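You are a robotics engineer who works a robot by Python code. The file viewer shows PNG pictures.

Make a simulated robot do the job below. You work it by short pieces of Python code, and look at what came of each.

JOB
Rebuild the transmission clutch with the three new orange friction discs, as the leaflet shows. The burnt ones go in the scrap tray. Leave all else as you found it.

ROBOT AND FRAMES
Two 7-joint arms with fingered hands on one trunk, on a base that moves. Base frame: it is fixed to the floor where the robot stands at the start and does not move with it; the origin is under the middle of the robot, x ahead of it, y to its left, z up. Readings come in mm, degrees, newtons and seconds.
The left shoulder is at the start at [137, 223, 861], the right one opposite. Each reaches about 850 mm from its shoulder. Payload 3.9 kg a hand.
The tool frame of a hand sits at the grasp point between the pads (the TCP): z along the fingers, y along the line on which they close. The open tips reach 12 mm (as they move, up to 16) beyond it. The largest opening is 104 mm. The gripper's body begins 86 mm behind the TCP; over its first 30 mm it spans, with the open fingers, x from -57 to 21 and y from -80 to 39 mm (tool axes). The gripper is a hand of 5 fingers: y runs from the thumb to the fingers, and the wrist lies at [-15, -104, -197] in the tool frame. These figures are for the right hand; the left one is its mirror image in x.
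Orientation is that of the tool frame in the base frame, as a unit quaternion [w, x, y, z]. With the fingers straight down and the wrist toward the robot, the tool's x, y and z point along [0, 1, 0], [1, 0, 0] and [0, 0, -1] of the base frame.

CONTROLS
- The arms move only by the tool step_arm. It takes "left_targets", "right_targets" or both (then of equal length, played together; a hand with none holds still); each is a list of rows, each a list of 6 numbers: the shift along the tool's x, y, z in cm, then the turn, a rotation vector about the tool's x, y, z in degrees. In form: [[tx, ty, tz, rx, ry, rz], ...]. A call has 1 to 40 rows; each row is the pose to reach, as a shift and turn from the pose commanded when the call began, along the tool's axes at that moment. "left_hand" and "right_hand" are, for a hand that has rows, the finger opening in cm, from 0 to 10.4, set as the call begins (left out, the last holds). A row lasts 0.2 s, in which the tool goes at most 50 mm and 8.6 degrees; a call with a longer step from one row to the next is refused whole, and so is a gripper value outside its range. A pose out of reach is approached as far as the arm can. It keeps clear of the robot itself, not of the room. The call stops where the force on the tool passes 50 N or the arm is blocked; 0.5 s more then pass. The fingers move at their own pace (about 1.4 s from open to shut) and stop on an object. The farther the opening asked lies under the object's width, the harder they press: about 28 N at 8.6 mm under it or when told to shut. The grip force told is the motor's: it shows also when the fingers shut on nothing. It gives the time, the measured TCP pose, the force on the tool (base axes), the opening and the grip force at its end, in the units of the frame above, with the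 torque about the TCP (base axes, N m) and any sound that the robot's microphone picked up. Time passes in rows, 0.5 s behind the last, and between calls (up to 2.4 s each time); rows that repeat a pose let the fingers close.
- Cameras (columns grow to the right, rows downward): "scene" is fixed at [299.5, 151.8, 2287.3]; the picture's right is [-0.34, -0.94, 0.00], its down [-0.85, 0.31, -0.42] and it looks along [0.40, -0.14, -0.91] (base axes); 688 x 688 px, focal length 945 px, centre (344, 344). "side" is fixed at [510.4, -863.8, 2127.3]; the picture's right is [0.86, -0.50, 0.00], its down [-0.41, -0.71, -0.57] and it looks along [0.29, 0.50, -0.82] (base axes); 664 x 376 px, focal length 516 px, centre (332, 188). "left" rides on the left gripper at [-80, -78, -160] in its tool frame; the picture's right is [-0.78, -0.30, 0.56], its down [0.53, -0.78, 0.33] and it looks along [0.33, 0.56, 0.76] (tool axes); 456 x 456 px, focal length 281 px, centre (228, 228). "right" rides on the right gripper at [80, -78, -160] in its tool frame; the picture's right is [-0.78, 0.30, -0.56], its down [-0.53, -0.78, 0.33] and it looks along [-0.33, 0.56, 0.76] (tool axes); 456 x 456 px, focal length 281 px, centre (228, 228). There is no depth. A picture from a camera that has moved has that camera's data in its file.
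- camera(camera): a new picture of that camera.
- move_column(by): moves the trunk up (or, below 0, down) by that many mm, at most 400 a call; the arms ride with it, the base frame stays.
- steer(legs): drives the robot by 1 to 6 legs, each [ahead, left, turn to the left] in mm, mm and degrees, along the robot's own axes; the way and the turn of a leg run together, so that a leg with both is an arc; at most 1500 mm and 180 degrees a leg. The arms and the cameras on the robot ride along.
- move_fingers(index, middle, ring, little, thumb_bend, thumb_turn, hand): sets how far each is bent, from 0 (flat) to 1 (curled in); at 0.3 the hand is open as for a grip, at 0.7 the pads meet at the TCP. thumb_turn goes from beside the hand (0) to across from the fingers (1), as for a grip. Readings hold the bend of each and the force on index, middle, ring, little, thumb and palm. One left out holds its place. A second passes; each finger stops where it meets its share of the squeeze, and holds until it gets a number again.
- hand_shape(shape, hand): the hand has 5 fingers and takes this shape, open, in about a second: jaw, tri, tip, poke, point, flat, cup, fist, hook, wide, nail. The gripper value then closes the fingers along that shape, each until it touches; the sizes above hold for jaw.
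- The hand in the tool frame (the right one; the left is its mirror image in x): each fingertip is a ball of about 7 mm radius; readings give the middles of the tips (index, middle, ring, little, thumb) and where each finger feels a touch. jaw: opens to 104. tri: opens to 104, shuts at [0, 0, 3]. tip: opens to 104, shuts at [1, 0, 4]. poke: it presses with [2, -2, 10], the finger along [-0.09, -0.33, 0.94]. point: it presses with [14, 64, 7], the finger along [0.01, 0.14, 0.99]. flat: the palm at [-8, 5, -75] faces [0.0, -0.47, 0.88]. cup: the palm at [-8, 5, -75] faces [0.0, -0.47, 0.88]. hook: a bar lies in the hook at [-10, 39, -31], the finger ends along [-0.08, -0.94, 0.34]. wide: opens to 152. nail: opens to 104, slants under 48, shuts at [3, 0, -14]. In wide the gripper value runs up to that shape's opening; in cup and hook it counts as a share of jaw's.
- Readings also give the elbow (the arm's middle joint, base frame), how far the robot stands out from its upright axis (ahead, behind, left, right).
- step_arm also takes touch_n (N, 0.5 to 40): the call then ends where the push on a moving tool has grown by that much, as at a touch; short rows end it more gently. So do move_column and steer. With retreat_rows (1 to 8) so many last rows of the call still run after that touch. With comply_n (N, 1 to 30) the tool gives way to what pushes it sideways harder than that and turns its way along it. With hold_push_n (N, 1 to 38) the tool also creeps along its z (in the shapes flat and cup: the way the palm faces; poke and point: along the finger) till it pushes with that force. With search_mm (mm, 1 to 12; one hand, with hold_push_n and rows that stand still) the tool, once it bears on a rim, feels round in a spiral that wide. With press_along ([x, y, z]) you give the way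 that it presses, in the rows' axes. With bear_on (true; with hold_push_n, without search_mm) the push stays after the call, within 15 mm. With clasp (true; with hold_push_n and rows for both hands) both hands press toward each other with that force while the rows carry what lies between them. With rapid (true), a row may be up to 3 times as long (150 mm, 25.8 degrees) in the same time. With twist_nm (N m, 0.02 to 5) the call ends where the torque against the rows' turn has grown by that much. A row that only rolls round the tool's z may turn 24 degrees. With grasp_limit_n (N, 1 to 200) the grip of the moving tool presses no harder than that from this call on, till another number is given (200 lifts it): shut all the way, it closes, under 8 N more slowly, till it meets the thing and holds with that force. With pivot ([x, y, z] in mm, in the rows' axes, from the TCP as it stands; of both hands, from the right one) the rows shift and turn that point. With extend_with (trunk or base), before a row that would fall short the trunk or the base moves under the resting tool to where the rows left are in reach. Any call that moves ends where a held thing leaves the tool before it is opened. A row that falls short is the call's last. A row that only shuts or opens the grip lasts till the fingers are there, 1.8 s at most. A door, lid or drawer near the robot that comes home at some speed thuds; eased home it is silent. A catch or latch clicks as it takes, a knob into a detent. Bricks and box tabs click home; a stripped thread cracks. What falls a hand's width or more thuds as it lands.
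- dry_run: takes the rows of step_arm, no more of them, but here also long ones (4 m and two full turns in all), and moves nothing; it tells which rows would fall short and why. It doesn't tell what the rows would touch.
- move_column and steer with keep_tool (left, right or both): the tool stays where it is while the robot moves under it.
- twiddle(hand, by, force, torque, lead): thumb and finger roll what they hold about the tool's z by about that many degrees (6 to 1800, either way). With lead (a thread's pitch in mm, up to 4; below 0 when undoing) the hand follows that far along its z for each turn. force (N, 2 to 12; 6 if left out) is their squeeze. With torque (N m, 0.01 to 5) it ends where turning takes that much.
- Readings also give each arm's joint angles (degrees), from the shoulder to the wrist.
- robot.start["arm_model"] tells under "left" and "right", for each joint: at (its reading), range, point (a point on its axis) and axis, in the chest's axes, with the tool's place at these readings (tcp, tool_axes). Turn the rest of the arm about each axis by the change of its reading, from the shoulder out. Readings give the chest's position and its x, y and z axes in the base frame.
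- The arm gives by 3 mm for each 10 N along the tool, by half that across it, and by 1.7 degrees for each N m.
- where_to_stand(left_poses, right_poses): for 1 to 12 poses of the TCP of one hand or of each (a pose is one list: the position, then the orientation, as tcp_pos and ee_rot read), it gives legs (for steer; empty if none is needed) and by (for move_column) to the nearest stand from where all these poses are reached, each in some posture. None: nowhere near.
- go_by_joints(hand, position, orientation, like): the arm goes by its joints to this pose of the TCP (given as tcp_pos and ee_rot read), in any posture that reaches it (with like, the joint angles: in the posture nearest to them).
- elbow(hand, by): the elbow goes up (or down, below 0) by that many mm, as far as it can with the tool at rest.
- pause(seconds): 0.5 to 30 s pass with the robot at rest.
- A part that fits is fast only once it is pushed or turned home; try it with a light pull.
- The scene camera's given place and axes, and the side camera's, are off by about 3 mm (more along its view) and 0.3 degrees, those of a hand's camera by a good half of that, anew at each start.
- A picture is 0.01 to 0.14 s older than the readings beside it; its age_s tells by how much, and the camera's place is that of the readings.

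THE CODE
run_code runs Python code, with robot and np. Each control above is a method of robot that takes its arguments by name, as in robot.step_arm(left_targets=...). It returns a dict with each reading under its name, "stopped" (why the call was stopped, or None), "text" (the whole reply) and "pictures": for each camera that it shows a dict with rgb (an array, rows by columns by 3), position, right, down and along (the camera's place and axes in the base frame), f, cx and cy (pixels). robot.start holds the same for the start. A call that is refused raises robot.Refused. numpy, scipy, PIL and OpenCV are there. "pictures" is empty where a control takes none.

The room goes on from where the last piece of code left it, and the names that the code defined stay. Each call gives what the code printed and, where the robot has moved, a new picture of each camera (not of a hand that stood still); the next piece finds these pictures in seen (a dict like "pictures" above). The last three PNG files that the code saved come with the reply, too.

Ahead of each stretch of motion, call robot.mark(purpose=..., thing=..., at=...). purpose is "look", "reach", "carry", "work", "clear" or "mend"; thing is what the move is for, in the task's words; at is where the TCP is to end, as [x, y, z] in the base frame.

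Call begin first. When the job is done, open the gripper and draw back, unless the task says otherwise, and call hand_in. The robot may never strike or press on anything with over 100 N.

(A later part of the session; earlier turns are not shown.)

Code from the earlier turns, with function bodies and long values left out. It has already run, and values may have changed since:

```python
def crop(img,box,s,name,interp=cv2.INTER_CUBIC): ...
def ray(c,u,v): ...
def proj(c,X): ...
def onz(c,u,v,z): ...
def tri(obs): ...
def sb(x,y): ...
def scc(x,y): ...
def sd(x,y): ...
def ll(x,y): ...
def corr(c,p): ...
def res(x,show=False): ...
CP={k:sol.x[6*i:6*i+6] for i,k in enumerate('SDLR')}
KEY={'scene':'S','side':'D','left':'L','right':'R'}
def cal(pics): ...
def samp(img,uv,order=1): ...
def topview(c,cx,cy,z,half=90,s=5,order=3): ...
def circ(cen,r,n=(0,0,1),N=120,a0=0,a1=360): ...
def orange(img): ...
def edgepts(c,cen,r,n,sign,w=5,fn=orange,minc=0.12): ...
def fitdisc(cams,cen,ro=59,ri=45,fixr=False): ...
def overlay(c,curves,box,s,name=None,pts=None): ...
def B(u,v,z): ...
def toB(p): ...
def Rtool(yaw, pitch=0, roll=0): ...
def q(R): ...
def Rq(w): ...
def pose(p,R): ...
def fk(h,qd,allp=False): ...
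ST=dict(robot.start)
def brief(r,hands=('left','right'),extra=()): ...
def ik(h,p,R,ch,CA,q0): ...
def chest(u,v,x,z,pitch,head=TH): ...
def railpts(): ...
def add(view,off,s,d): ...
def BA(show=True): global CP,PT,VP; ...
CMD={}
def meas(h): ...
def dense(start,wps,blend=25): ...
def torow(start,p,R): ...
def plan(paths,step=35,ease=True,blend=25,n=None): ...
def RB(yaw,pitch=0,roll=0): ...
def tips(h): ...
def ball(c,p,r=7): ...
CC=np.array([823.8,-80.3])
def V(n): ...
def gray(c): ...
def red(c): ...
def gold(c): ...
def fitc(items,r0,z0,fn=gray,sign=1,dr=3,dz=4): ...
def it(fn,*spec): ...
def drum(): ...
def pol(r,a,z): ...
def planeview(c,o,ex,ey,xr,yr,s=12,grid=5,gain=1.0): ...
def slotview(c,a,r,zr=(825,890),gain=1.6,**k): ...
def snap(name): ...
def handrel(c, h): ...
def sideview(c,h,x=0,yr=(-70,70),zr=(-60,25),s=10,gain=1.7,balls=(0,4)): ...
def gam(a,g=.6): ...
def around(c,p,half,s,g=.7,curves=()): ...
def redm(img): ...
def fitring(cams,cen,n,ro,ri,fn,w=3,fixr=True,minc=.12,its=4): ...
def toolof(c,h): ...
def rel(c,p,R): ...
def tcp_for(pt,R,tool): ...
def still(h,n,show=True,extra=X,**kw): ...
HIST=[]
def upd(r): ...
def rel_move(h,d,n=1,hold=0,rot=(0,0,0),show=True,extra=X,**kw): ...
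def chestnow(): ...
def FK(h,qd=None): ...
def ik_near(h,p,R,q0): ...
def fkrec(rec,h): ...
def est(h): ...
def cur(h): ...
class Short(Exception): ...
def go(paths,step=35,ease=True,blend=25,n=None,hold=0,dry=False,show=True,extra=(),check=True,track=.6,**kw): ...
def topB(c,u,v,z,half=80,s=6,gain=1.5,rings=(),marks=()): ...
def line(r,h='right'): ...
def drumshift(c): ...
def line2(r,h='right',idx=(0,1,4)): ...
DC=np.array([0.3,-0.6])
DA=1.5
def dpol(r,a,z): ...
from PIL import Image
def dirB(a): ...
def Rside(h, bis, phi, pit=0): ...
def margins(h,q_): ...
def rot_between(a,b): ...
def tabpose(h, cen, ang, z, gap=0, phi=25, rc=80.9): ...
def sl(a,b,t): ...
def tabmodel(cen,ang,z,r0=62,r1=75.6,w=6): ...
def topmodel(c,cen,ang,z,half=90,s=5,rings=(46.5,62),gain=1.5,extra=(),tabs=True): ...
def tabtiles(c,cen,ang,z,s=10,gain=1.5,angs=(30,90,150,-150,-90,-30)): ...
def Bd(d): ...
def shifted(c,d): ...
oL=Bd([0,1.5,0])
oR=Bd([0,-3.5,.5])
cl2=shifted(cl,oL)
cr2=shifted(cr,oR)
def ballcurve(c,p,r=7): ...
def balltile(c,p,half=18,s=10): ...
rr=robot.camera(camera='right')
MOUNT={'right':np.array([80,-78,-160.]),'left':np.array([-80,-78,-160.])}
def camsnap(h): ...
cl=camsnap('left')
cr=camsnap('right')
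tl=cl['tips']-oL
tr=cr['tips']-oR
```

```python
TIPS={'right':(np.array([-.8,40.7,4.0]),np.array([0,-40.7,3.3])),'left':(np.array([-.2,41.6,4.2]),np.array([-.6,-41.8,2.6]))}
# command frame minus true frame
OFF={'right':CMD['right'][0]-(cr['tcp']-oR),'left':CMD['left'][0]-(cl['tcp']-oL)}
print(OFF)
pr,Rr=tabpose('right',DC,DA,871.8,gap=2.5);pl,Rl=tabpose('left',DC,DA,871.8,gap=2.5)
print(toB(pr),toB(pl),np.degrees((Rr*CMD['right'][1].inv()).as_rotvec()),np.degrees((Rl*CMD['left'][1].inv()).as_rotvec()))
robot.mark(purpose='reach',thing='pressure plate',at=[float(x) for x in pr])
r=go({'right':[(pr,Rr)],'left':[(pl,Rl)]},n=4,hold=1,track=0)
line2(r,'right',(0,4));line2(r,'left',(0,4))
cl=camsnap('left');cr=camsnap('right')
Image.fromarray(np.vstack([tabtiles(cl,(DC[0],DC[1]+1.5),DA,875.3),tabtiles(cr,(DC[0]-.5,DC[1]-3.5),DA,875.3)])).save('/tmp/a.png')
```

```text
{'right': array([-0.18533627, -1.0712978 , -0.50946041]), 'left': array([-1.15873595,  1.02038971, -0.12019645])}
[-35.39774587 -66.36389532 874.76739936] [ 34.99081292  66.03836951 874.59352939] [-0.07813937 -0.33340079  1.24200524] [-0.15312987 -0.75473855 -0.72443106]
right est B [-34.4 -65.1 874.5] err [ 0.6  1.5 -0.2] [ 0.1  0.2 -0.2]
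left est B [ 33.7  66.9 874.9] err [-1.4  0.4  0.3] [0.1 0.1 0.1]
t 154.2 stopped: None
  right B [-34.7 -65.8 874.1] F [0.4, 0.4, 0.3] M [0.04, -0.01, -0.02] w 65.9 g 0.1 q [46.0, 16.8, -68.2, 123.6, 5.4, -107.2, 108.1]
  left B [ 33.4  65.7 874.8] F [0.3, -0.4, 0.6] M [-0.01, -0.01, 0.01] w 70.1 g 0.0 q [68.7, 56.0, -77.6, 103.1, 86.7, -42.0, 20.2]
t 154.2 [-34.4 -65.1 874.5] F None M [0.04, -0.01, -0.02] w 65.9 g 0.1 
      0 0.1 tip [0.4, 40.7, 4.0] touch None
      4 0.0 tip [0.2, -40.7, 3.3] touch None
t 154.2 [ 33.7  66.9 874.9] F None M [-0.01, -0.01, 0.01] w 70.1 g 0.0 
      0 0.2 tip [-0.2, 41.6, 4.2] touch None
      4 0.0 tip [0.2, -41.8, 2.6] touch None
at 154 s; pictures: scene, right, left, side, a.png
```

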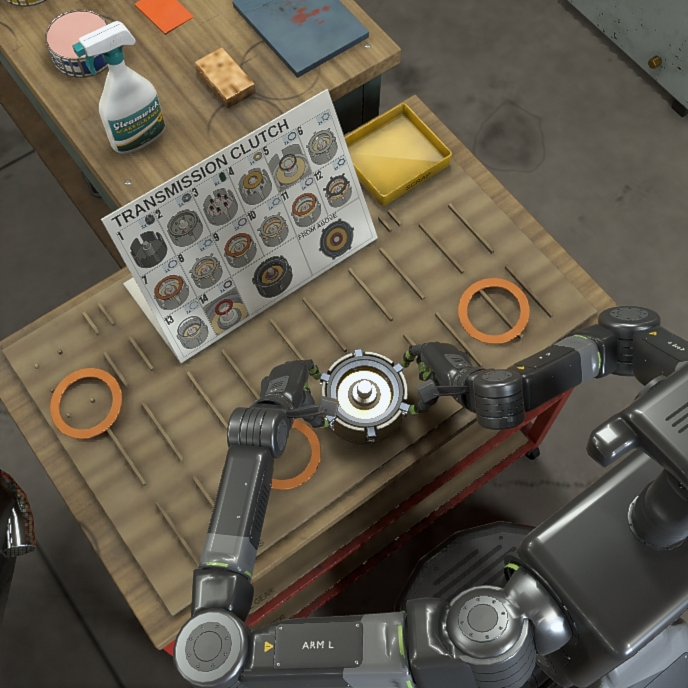

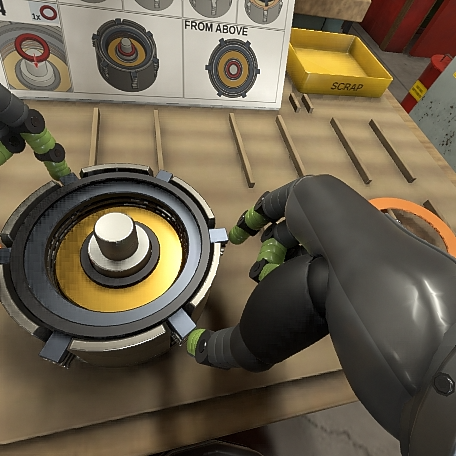

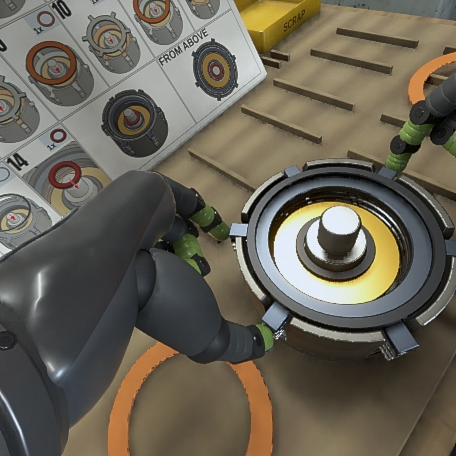

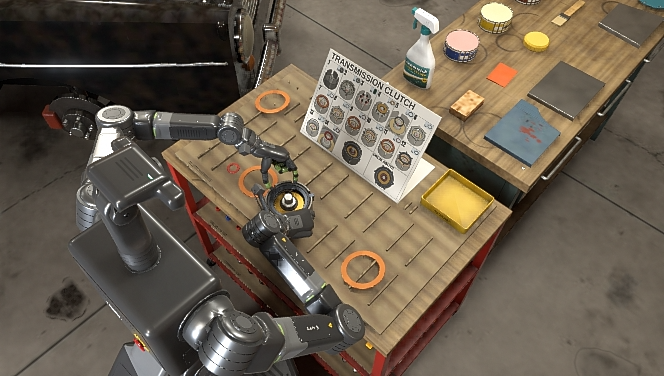

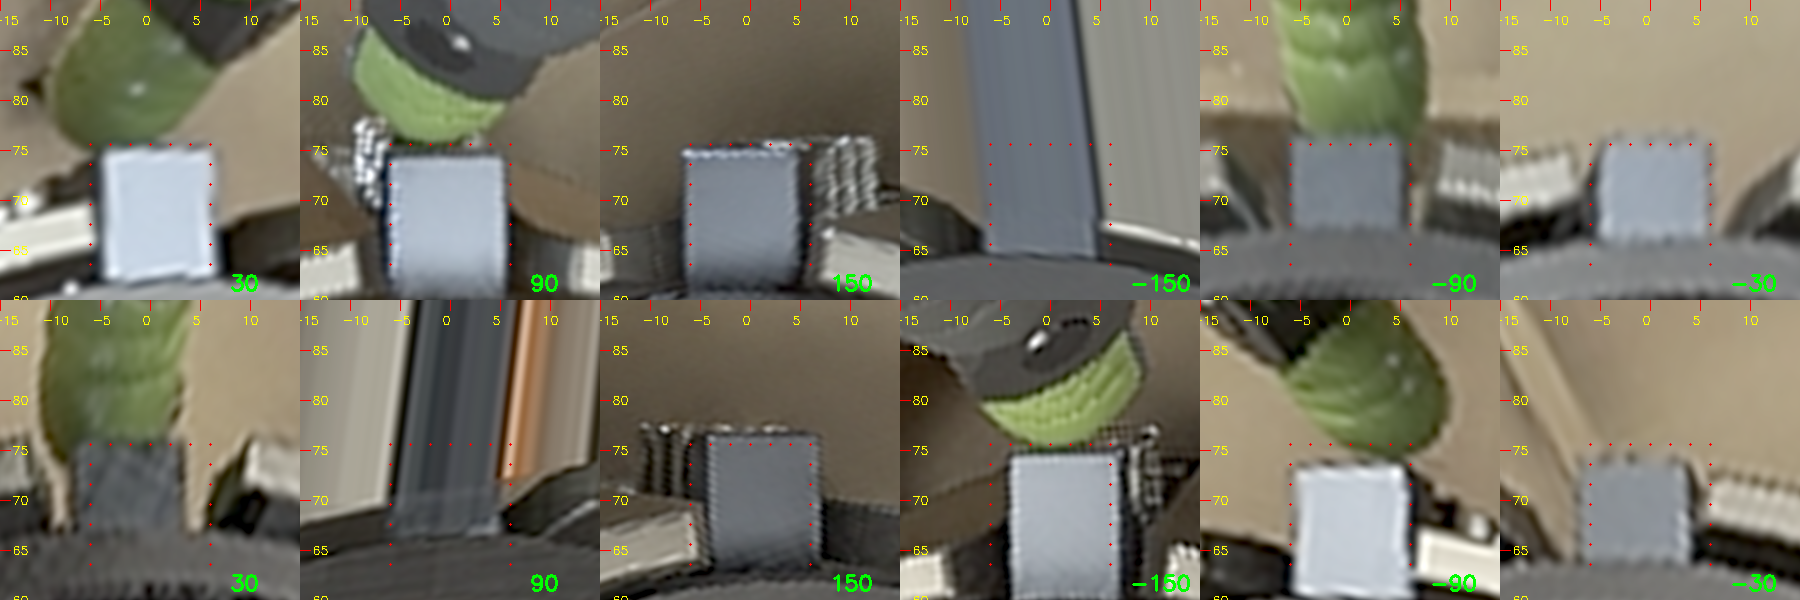

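```python
def both(r):
    print('t',r['clock'],r['stopped'] or '')
    for h in('right','left'):
        F=np.array(r.get(h+'_mean force') or r[h+'_contact_force']);tc=r.get(h+'_touch') or [None]*5
        fb=toB(np.r_[CC+F[:2],F[2]]).round(2)
        print(' ',h,toB(r[h+'_tcp_pos']).round(1),'F_B',fb,'M',r[h+'_moment'],'ff',r[h+'_finger forces'])
        for i in(0,4): print('      tip',r[h+'_fingertips'][i],'touch',tc[i])
    snd=[l for l in r['text'].split('\n') if 'sound' in l or 'heard' in l]
    if snd: print(snd)
Z6=[0,0,0,0,0,0]
r=upd(robot.step_arm(right_targets=[Z6]*6,left_targets=[Z6]*6,clasp=True,hold_push_n=6));both(r)
print(r['text'][-600:])
```

```text
t 155.9 
  right [-34.2 -60.7 876.6] F_B [-1.01 -2.04  0.76] M [0.01, -0.01, -0.05] ff [2.0, 0.0, 0.0, 0.0, 1.6, 0.0]
      tip [-0.9, 42.2, 3.5] touch [2.9, 40.6, 5.3]
      tip [-1.4, -42.1, 2.9] touch [2.9, -40.9, 4.7]
  left [ 31.9  65.1 876.1] F_B [0.94 4.71 1.56] M [0.03, -0.09, 0.2] ff [8.4, 0.0, 0.0, 0.0, 0.4, 0.0]
      tip [0.9, 31.5, 3.6] touch [-1.2, 36.3, 5.9]
      tip [-0.2, -38.3, 3.0] touch [-4.9, -36.4, 4.7]
.6], [-36.1, -7.9, -61.5], [-1.4, -42.1, 2.9]]
right_touch: [[2.9, 40.6, 5.3], -, -, -, [2.9, -40.9, 4.7]]
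right_joint angles: [46.3, 16.1, -68.2, 122.7, 5.4, -107.1, 107.8]
right_elbow: [744.0, -494.9, 926.9]
left joints allow a turn about the tool's z of: [170.0, -190.0]
right joints allow a turn about the tool's z of: [10.0, -280.0]
trunk travel left (down, up): [-273.0, 119.0]
robot x, y, heading: [421.2, -285.2, 16.8]
stands out: [543.0, 383.0, 558.0, 365.0]
chest position: [405.9, -285.8, 1157.3]
chest axes: [[0.9561, 0.2882, -0.0534], [-0.2887, 0.9574, -0.002], [0.0506, 0.0173, 0.9986]]
at 156 s; pictures: scene, right, left, side
```

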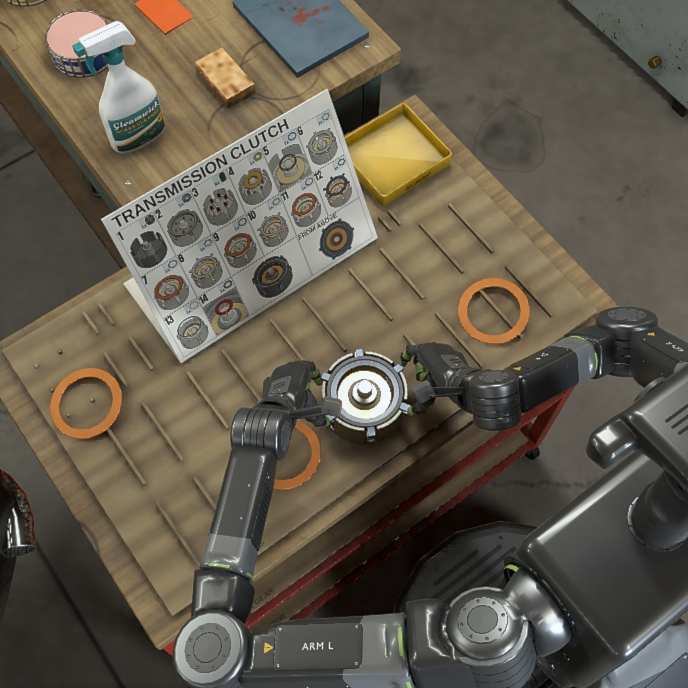

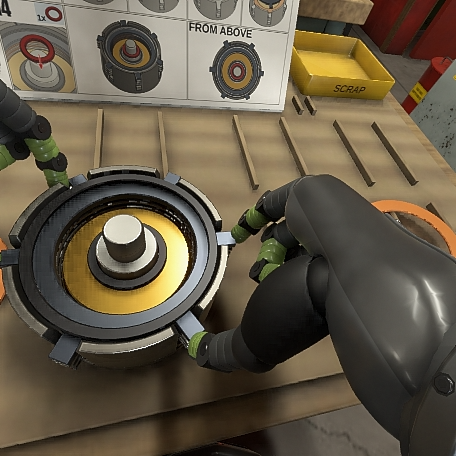

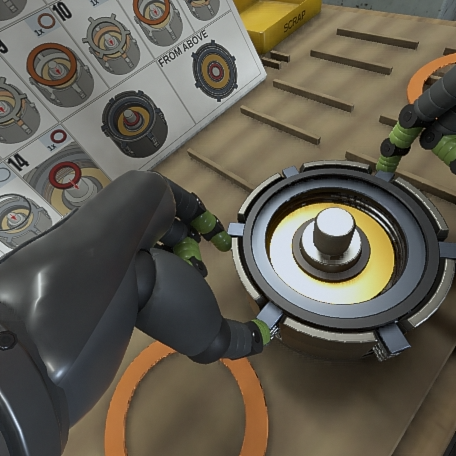

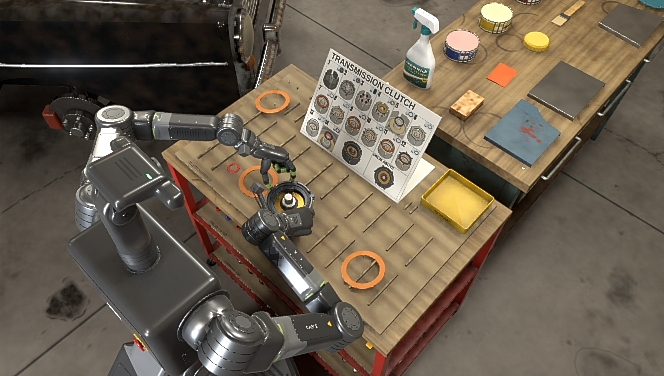

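```python
for k in ST:
    if any(s in k for s in('bend','grip_width','finger_force','shape')): print(k,ST[k])
for rec in HIST[-5:]: print({k:rec.get(k) for k in('clock','left_bend','left_grip_width','right_bend','right_grip_width')})
cl=camsnap('left');cr=camsnap('right')
Image.fromarray(np.vstack([tabtiles(cl,(DC[0],DC[1]+1.5),DA,875.3),tabtiles(cr,(DC[0]-.5,DC[1]-2.5),DA,875.3)])).save('/tmp/a.png')
```

```text
left_grip_width 53.3
left_finger_force 1.3
left_shape tip
left_bend [0.52, 0.96, 0.98, 0.99, 0.47, 1.0]
right_grip_width 67.4
right_finger_force 0.1
right_shape tip
right_bend [0.43, 0.93, 0.95, 0.96, 0.44, 1.0]
{'clock': 149.2, 'left_bend': [0.65, 0.93, 0.95, 0.96, 0.66, 1.0], 'left_grip_width': 11.5, 'right_bend': [0.71, 1.0, 1.0, 1.0, 0.67, 1.0], 'right_grip_width': 12.3}
{'clock': 150.3, 'left_bend': [0.44, 0.93, 0.95, 0.96, 0.43, 1.0], 'left_grip_width': 70.0, 'right_bend': [0.6, 0.93, 0.95, 0.96, 0.61, 1.0], 'right_grip_width': 24.5}
{'clock': 153.0, 'left_bend': [0.44, 0.93, 0.95, 0.96, 0.42, 1.0], 'left_grip_width': 70.3, 'right_bend': [0.44, 0.93, 0.95, 0.96, 0.45, 1.0], 'right_grip_width': 65.9}
{'clock': 154.2, 'left_bend': [0.44, 0.93, 0.95, 0.96, 0.42, 1.0], 'left_grip_width': 70.1, 'right_bend': [0.44, 0.93, 0.95, 0.96, 0.45, 1.0], 'right_grip_width': 65.9}
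{'clock': 155.9, 'left_bend': [0.52, 0.96, 0.98, 0.99, 0.47, 1.0], 'left_grip_width': 53.3, 'right_bend': [0.43, 0.93, 0.95, 0.96, 0.44, 1.0], 'right_grip_width': 67.4}
at 156 s; pictures: a.png
```

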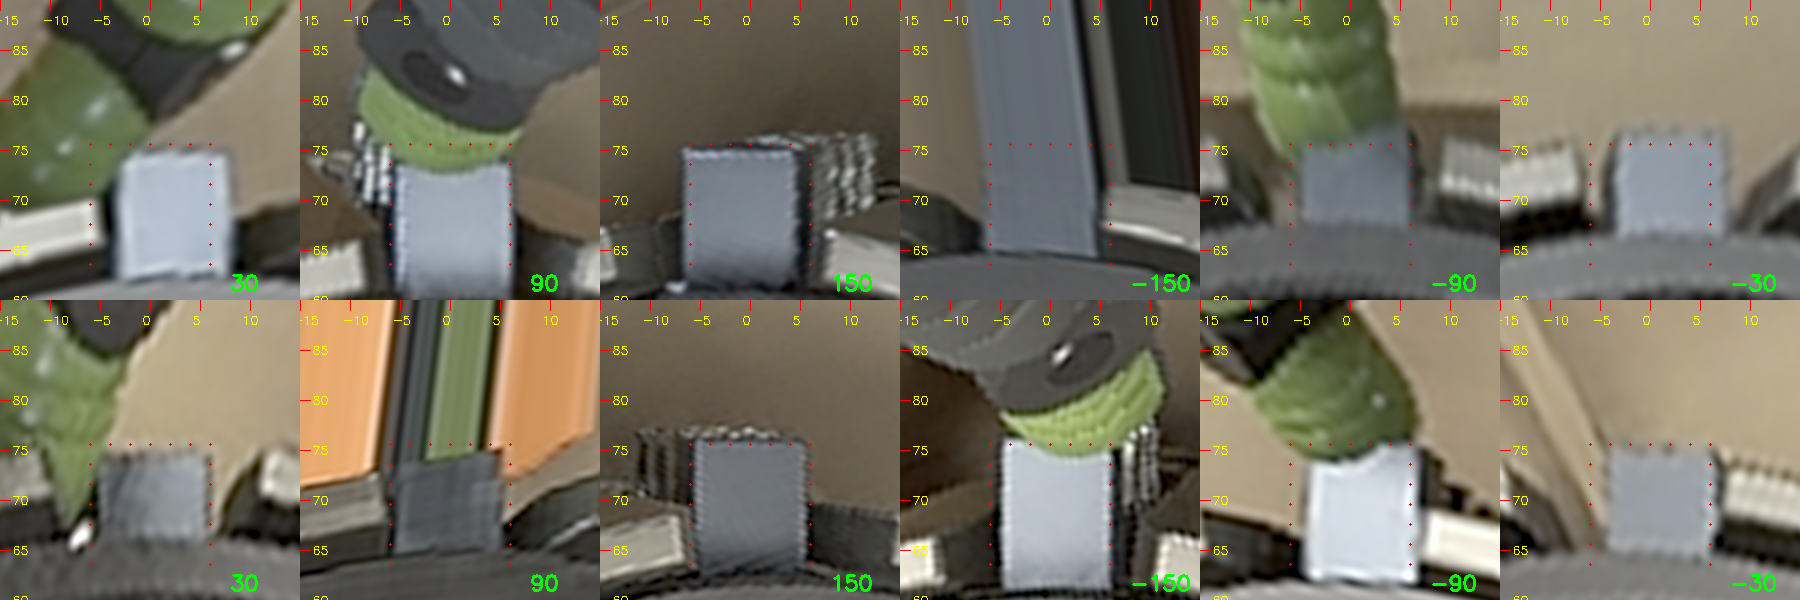

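```python
for h in('right','left'): print(h,toB(est(h)[0]).round(1),toB(CMD[h][0]).round(1),np.degrees((est(h)[1]*CMD[h][1].inv()).as_rotvec()).round(1))
Rr0,Rl0=CMD['right'][1],CMD['left'][1]
def wrow(R,d,rv=(0,0,0)): return [float(x) for x in np.r_[R.inv().apply(d)/10,R.inv().apply(rv)]]
robot.mark(purpose='mend',thing='pressure plate',at=[float(x) for x in pl])
dr=6*dirB(-120+DA);dl=8*dirB(60+DA)+1.1*dirB(-30+DA)
r=upd(robot.step_arm(right_targets=[wrow(Rr0,dr*k) for k in(.6,1)],left_targets=[wrow(Rl0,dl*k) for k in(.6,1)]));both(r)
for h in('left','right'):
    r=upd(robot.move_fingers(index=.455,thumb_bend=.455,hand=h))
    print(h,r['stopped'],r[h+'_bend'],r[h+'_fingertips'],r[h+'_finger forces'],r[h+'_shape'])
for h in('right','left'): print(h,toB(est(h)[0]).round(1),toB(CMD[h][0]).round(1))
cl=camsnap('left');cr=camsnap('right')
Image.fromarray(np.vstack([tabtiles(cl,(DC[0],DC[1]+1.5),DA,875.3),tabtiles(cr,(DC[0]-.5,DC[1]-2.5),DA,875.3)])).save('/tmp/a.png')
```

```text
right [-33.4 -60.9 876.2] [-35.4 -66.4 874.8] [-0.   0.1 -0.1]
left [ 31.5  64.7 876.5] [ 35.   66.  874.6] [ 0.3 -0.1  0.4]
t 157.0 
  right [-35.8 -66.5 875.6] F_B [-0.45 -0.81 -0.1 ] M [0.0, -0.02, 0.01] ff [0.0, 0.0, 0.0, 0.0, 0.0, 0.0]
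      tip [0.3, 40.5, 4.6] touch None
      tip [-0.8, -42.0, 2.7] touch None
  left [ 37.3  67.2 875. ] F_B [ 0.03  0.1  -0.2 ] M [0.04, 0.01, -0.04] ff [0.0, 0.0, 0.0, 0.1, 0.1, 0.0]
      tip [0.4, 41.1, 3.8] touch None
      tip [0.0, -41.0, 3.4] touch None
left None [0.45, 0.93, 0.95, 0.96, 0.44, 1.0] [[-5.8, 38.8, 3.5], [9.6, -4.3, -46.9], [25.3, -7.2, -55.9], [35.6, -7.8, -62.1], [0.0, -41.0, 3.4]] [1.6, 0.0, 0.0, 0.0, 0.0, 0.0] fingers
right None [0.47, 0.93, 0.95, 0.96, 0.44, 1.0] [[2.6, 37.7, 3.7], [-8.6, -4.0, -46.5], [-25.5, -6.7, -55.6], [-36.1, -7.9, -61.5], [0.2, -41.6, 2.3]] [0.5, 0.0, 0.0, 0.0, 0.0, 0.1] fingers
right [-36.  -66.6 875.1] [-35.4 -66.4 874.8]
left [ 35.9  66.9 875.1] [ 35.   66.  874.6]
at 160 s; pictures: scene, right, left, side, a.png
```

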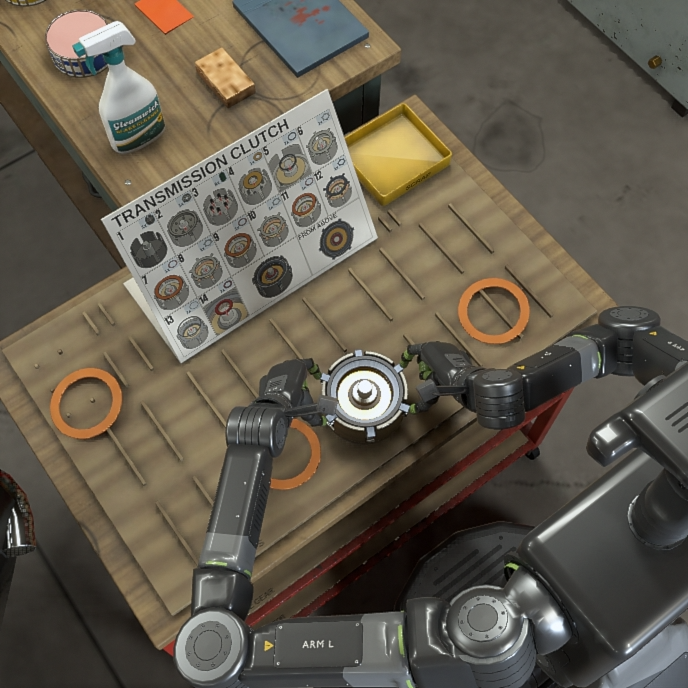

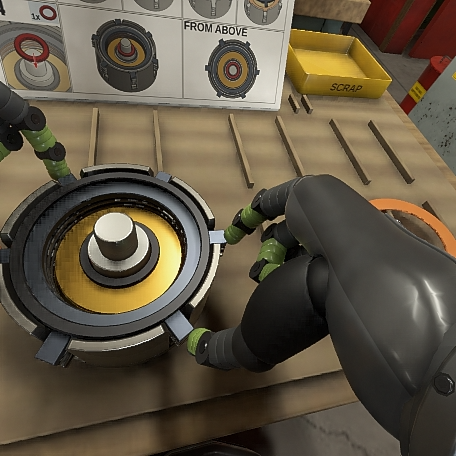

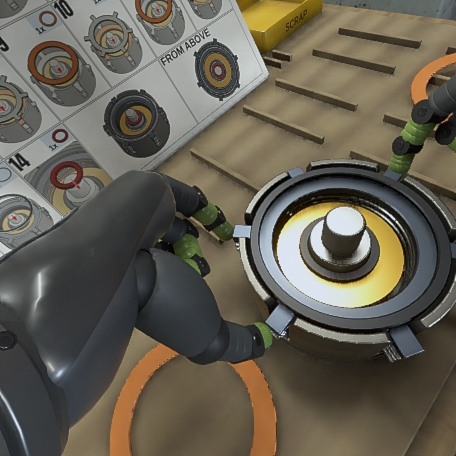

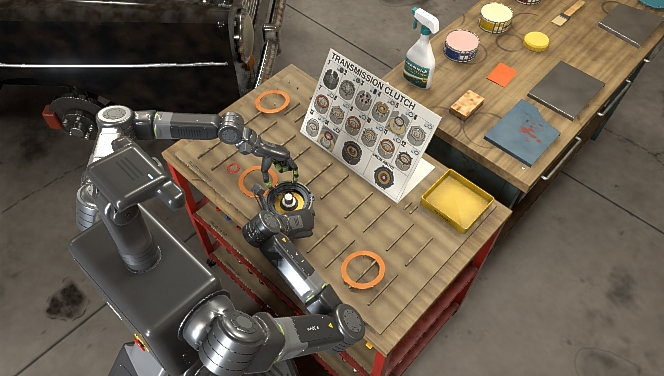

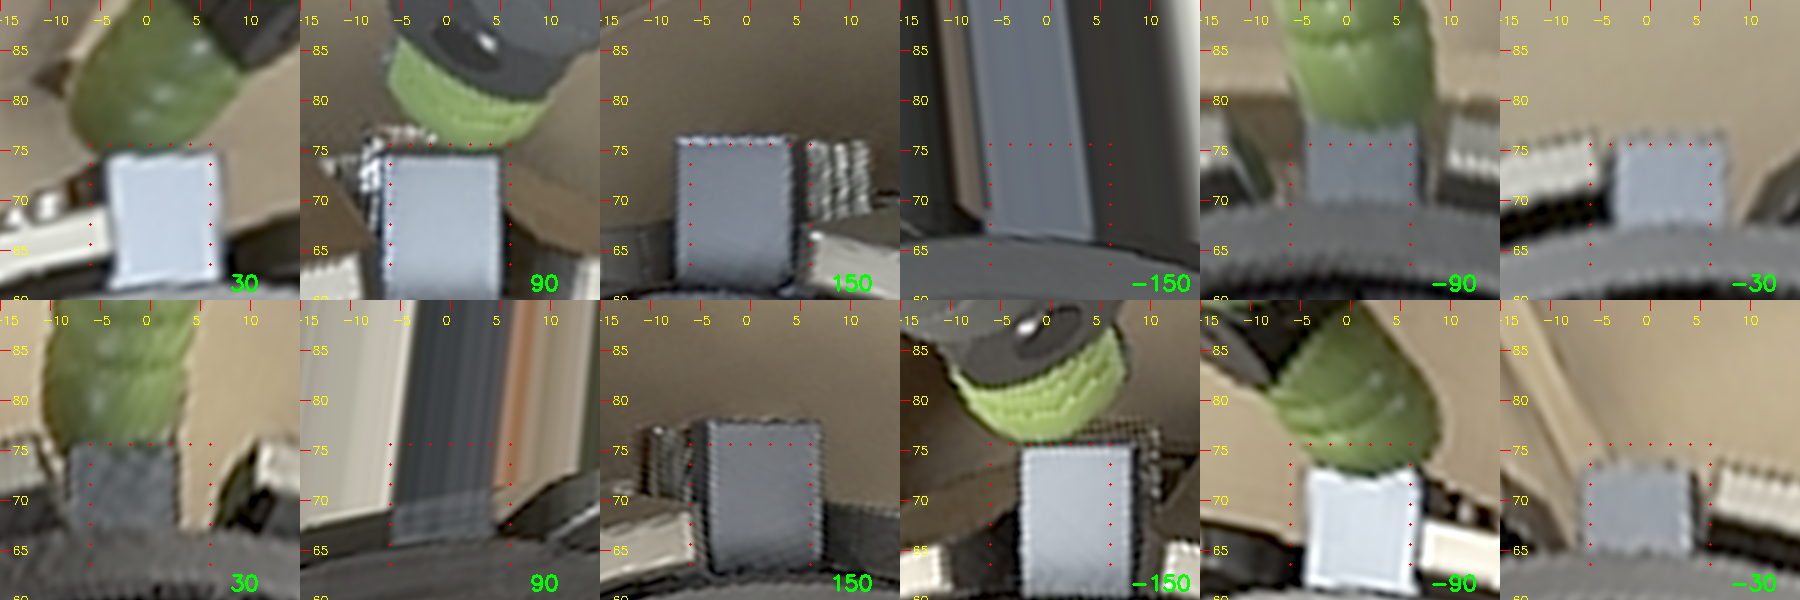

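```python
def plateoff(c,guess): return guess
# offsets of the plate as seen by each camera (from the tab tiles above)
oL=Bd([-1.0,-0.1,0]);oR=Bd([-1.0,-0.3,0.3])
print(toB(cl['tcp']),toB(cr['tcp']))
Image.fromarray(np.vstack([np.hstack([balltile(cl,cl['tips'][0]),balltile(cl,cl['tips'][4])]),np.hstack([balltile(cr,cr['tips'][0]),balltile(cr,cr['tips'][4])])])).save('/tmp/a.png')
print([toB(x).round(1) for x in (cl['tips'][0],cl['tips'][4],cr['tips'][0],cr['tips'][4])])
Image.fromarray(np.hstack([topmodel(cl,DC,DA,875.3),topmodel(cr,DC,DA,875.3)])).save('/tmp/b.png')
```

```text
[ 37.8641305   65.79916463 876.33092911] [-35.25598853 -67.38431748 875.7199963 ]
[array([ 69.3,  43.9, 874. ]), array([  2.3,  84.2, 872.6]), array([-2.000e-01, -8.180e+01,  8.739e+02]), array([-71.3, -46.6, 873.3])]
at 160 s; pictures: a.png, b.png
```

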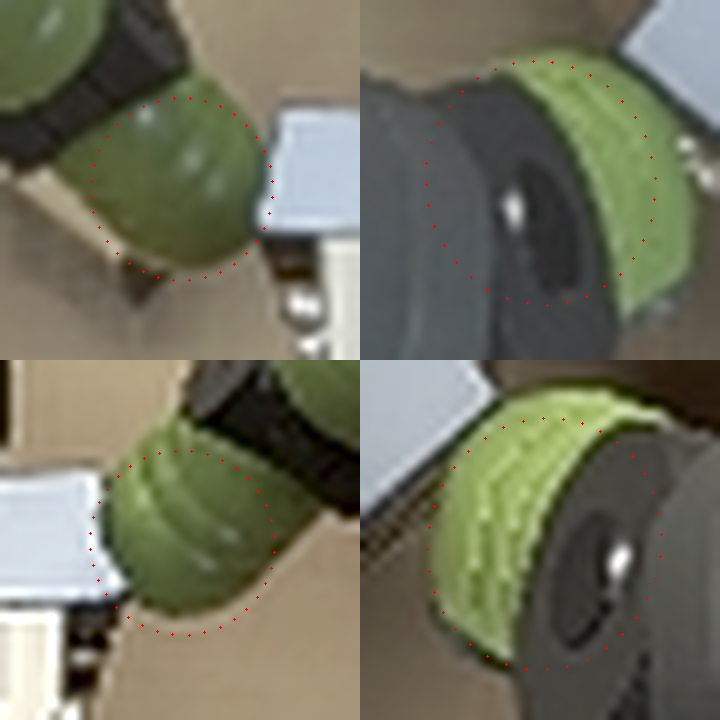

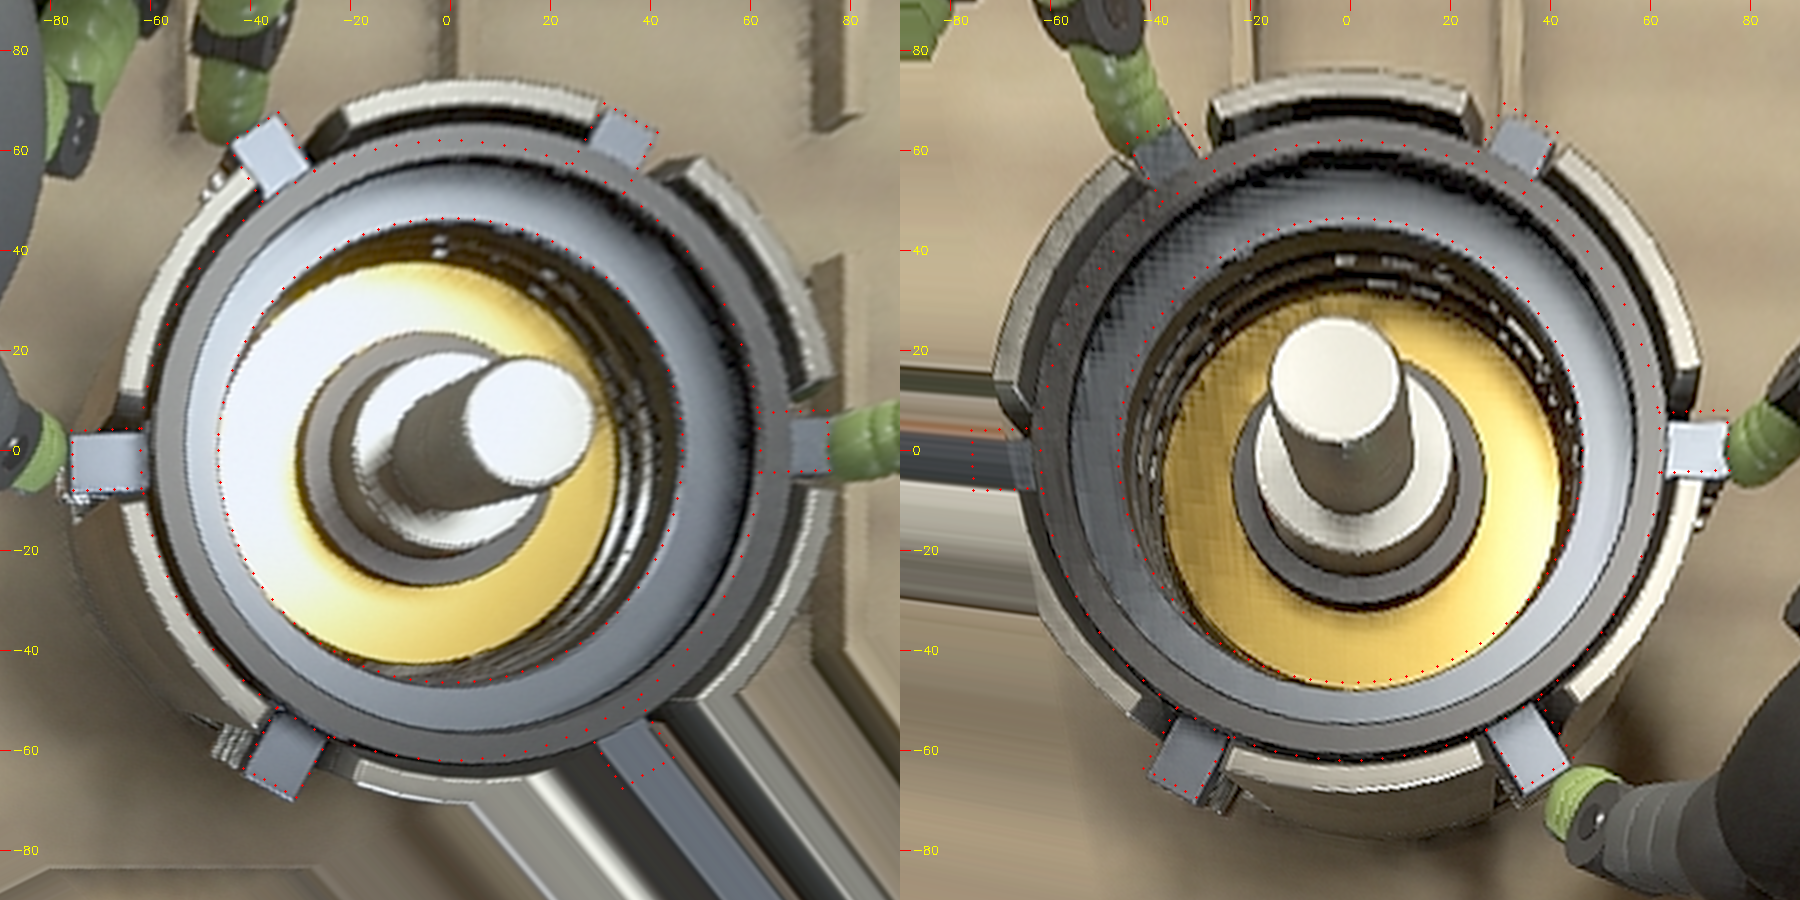

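```python
TIPS={'left':(np.array([-5.8,39.3,3.3]),np.array([-.8,-41,3.4])),'right':(np.array([2.6,38.8,3.2]),np.array([.2,-41,2.5]))}
CMD['right']=(est('right')[0],Rr0);CMD['left']=(est('left')[0],Rl0)
pr,Rr=tabpose('right',DC,DA,871.3,gap=1.5);pl,Rl=tabpose('left',DC,DA,871.3,gap=1.5)
print(toB(pr),toB(pl),np.degrees((Rr*Rr0.inv()).as_rotvec()),np.degrees((Rl*Rl0.inv()).as_rotvec()))
robot.mark(purpose='reach',thing='pressure plate',at=[float(x) for x in pr])
r=go({'right':[(pr,Rr)],'left':[(pl,Rl)]},n=2,ease=False,track=0,show=False);both(r)
r=upd(robot.step_arm(right_targets=[Z6]*7,left_targets=[Z6]*7,clasp=True,hold_push_n=6));both(r)
for h in('right','left'): print(h,toB(est(h)[0]).round(1),toB(CMD[h][0]).round(1))
cl=camsnap('left');cr=camsnap('right')
Image.fromarray(np.vstack([tabtiles(cl,DC,DA,875.3),tabtiles(cr,DC,DA,875.3)])).save('/tmp/a.png')
```

```text
[-34.61506479 -67.16000585 872.7767771 ] [ 36.31425674  67.19586798 872.80076671] [ 0.21028233  0.93376816 -2.07564371] [0.5289998  2.62977782 2.983649  ]
t 160.6 
  right [-32.5 -68.3 872.2] F_B [-0.58 -2.33  0.1 ] M [0.03, 0.02, -0.12] ff [2.4, 0.1, 0.0, 0.1, 0.0, 0.1]
      tip [9.2, 38.5, 5.6] touch [12.8, 35.8, 6.9]
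      tip [-5.1, -38.6, 2.8] touch None
  left [ 37.   68.  872.8] F_B [1.41 0.52 0.2 ] M [-0.01, -0.02, 0.09] ff [2.1, 0.0, 0.0, 0.1, 0.1, 0.1]
      tip [-8.6, 38.6, 4.7] touch [-12.4, 36.1, 7.3]
      tip [1.6, -39.6, 2.3] touch None
t 162.6 
  right [-29.  -62.9 872.3] F_B [-0.39 -1.57  0.55] M [0.01, -0.01, -0.04] ff [2.9, 0.0, 0.0, 0.0, 1.1, 0.0]
      tip [2.9, 40.3, 4.5] touch [5.4, 36.7, 4.8]
      tip [-5.9, -37.2, 1.0] touch [-1.5, -39.1, 3.7]
  left [ 35.5  62.1 872.5] F_B [1.06 1.53 0.47] M [-0.05, 0.0, 0.14] ff [3.8, 0.0, 0.0, 0.0, 0.7, 0.0]
      tip [-6.1, 40.9, 3.2] touch [-7.9, 38.3, 3.2]
      tip [6.6, -39.0, 1.8] touch [1.1, -35.8, 4.6]
right [-29.9 -61.9 872.4] [-34.6 -67.2 872.8]
left [ 35.1  62.6 872. ] [ 36.3  67.2 872.8]
at 163 s; pictures: scene, right, left, side, a.png
```

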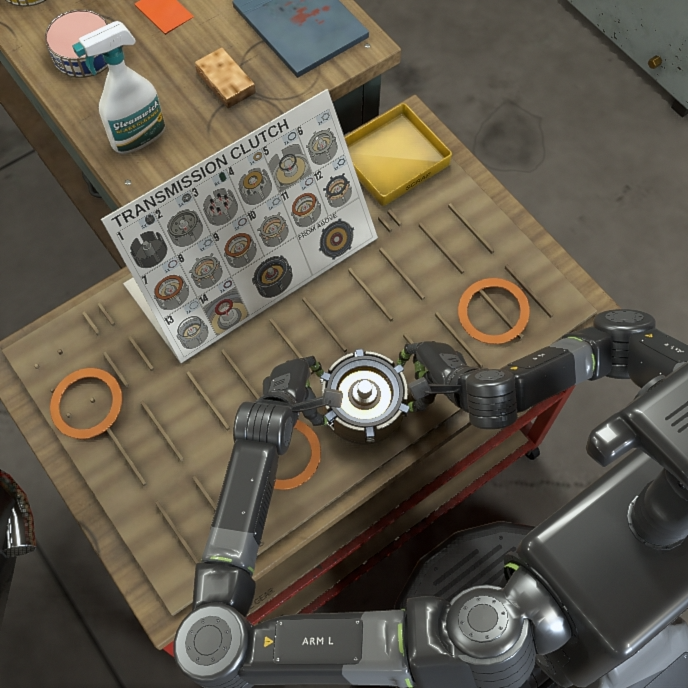

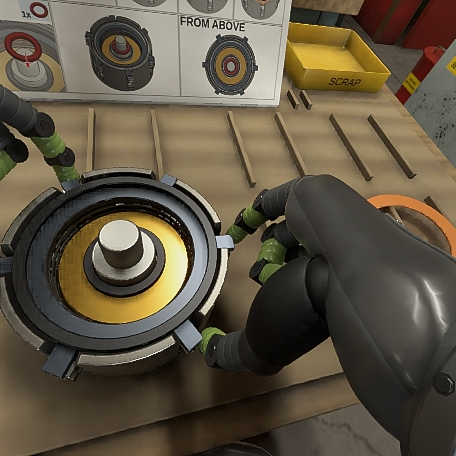

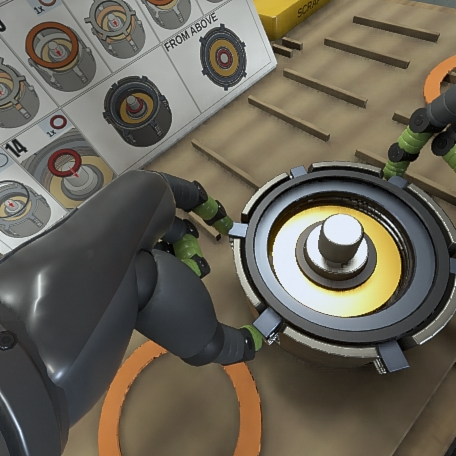

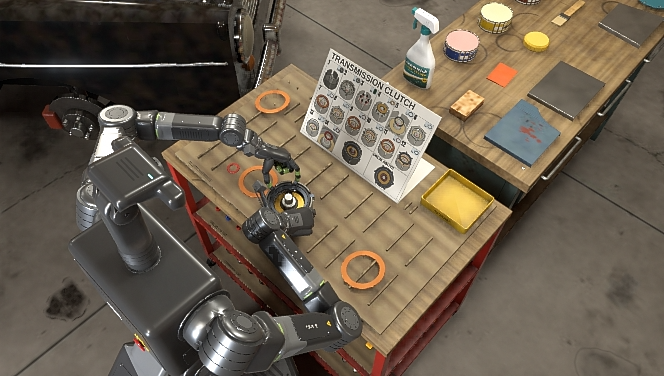

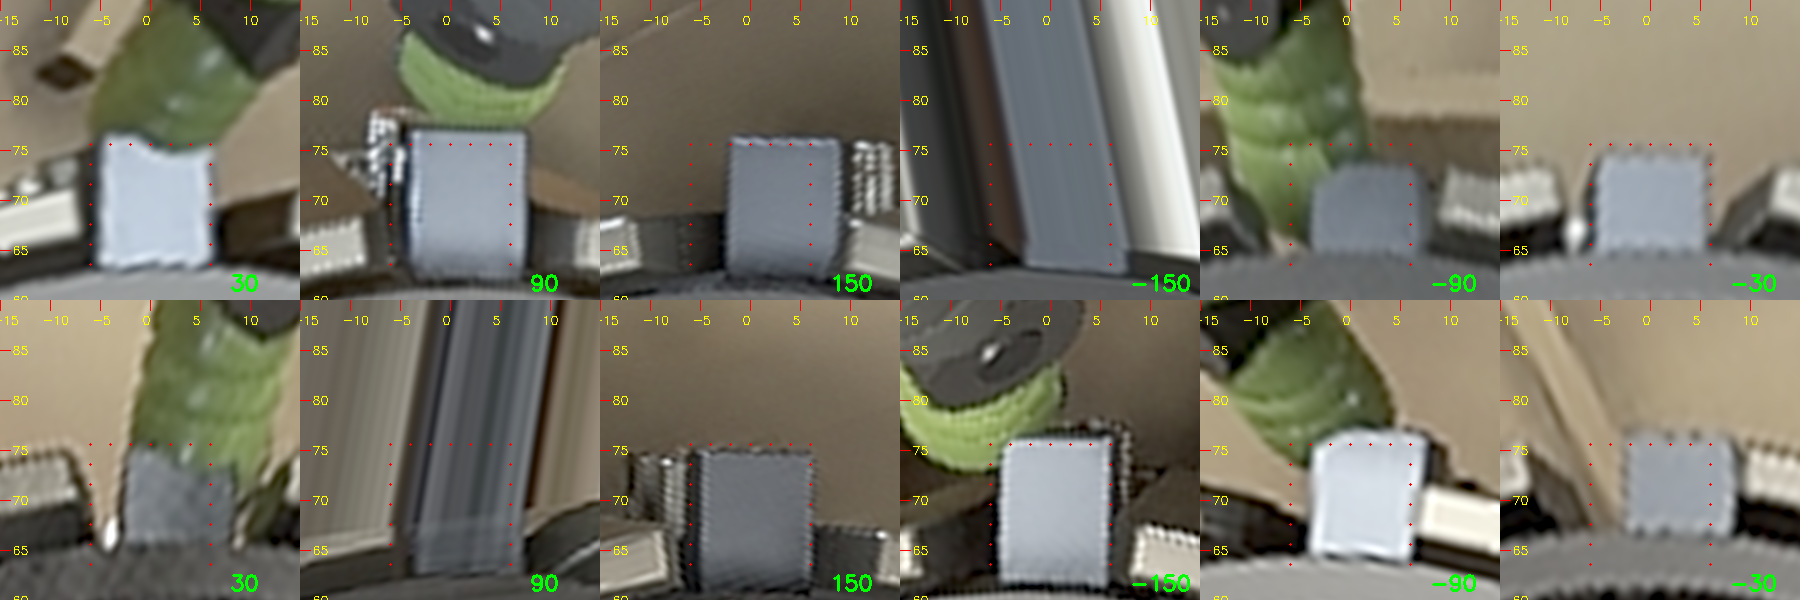

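```python
TIPS={'right':(np.array([0.2,20,4.0]),np.array([0,-20,3.2])),'left':(np.array([-.8,20,4.2]),np.array([-.4,-20,2.8]))}
def pinchpose(h,cen,ang,z,rad=75.3,phi=20):
    bis=(-90 if h=='right' else 90)+ang
    R0=Rside(h,bis,phi);ti,tt=TIPS[h];t=R0.apply([0,1,0])
    R=rot_between(R0.apply(ti-tt),t)*R0
    mid=B(cen[0],cen[1],z)+rad*dirB(bis)
    return mid-R.apply((ti+tt)/2)+OFF[h],R
for h in('right','left'): CMD[h]=(est(h)[0],CMD[h][1])
pr,Rr=pinchpose('right',DC,DA,872,rad=80);pl,Rl=pinchpose('left',DC,DA,872,rad=80)
robot.mark(purpose='mend',thing='pressure plate',at=[float(x) for x in pr])
(a0,A0),(b0,B0)=CMD['right'],CMD['left']
er=dirB(-120+DA);el=dirB(60+DA)
r=go({'right':[(a0+13*er+[0,0,2],A0),(a0+20*er+[0,0,24],sl(A0,Rr,.15))],'left':[(b0+13*el+[0,0,2],B0),(b0+20*el+[0,0,24],sl(B0,Rl,.15))]},n=4,ease=False,blend=6,show=False)
print(r['stopped'])
r=go({'right':[(pr+[0,0,28]+5*dirB(-90),Rr),(pr,Rr)],'left':[(pl+[0,0,28]+5*dirB(90),Rl),(pl,Rl)]},n=10,hold=1,blend=12,right_hand=2.6,left_hand=2.6,grasp_limit_n=6,track=0,extra=('shape','fingertips','finger forces'))
cl=camsnap('left');cr=camsnap('right')
Image.fromarray(np.hstack([topmodel(cl,DC,DA,875.3),topmodel(cr,DC,DA,875.3)])).save('/tmp/b.png')
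```

```text
stopped in row 3 (left hand): the held thing left the tool; the commanded pose is now the measured one
right est B [  1.  -84.5 874.8] err [-0.4 -1.8 -0.1] [0.3 0.1 0. ]
left est B [ -4.   80.9 876.3] err [-0.8 -1.8  1.4] [ 0.  -0.  -0.1]
t 166.3 stopped: None
  right B [  0.9 -84.3 874.1] F [0.3, 0.9, 0.0] M [0.01, 0.0, -0.03] w 24.8 g 0.1 q [50.9, 28.7, -62.3, 118.9, 26.8, -81.2, 78.6]
    shape tip
    fingertips [[1.2, 20.5, 4.0], [-8.8, -4.1, -46.4], [-25.5, -6.7, -55.6], [-36.2, -8.3, -60.9], [-0.2, -21.4, 3.5]]
    finger forces [0.1, 0.1, 0.1, 0.1, 0.0, 0.1]
  left B [ -4.   80.9 876.3] F [-0.1, 0.1, 1.0] M [0.01, 0.01, 0.0] w 27.0 g 0.1 q [63.8, 61.3, -77.1, 126.9, 38.0, -58.2, 83.4]
    shape tip
    fingertips [[0.3, 19.9, 4.8], [9.6, -4.3, -46.9], [25.3, -7.2, -55.9], [37.0, -8.4, -61.3], [-0.3, -21.5, 3.0]]
    finger forces [0.0, 0.0, 0.0, 0.0, 0.0, 0.0]
at 166 s; pictures: scene, right, left, side, b.png
```

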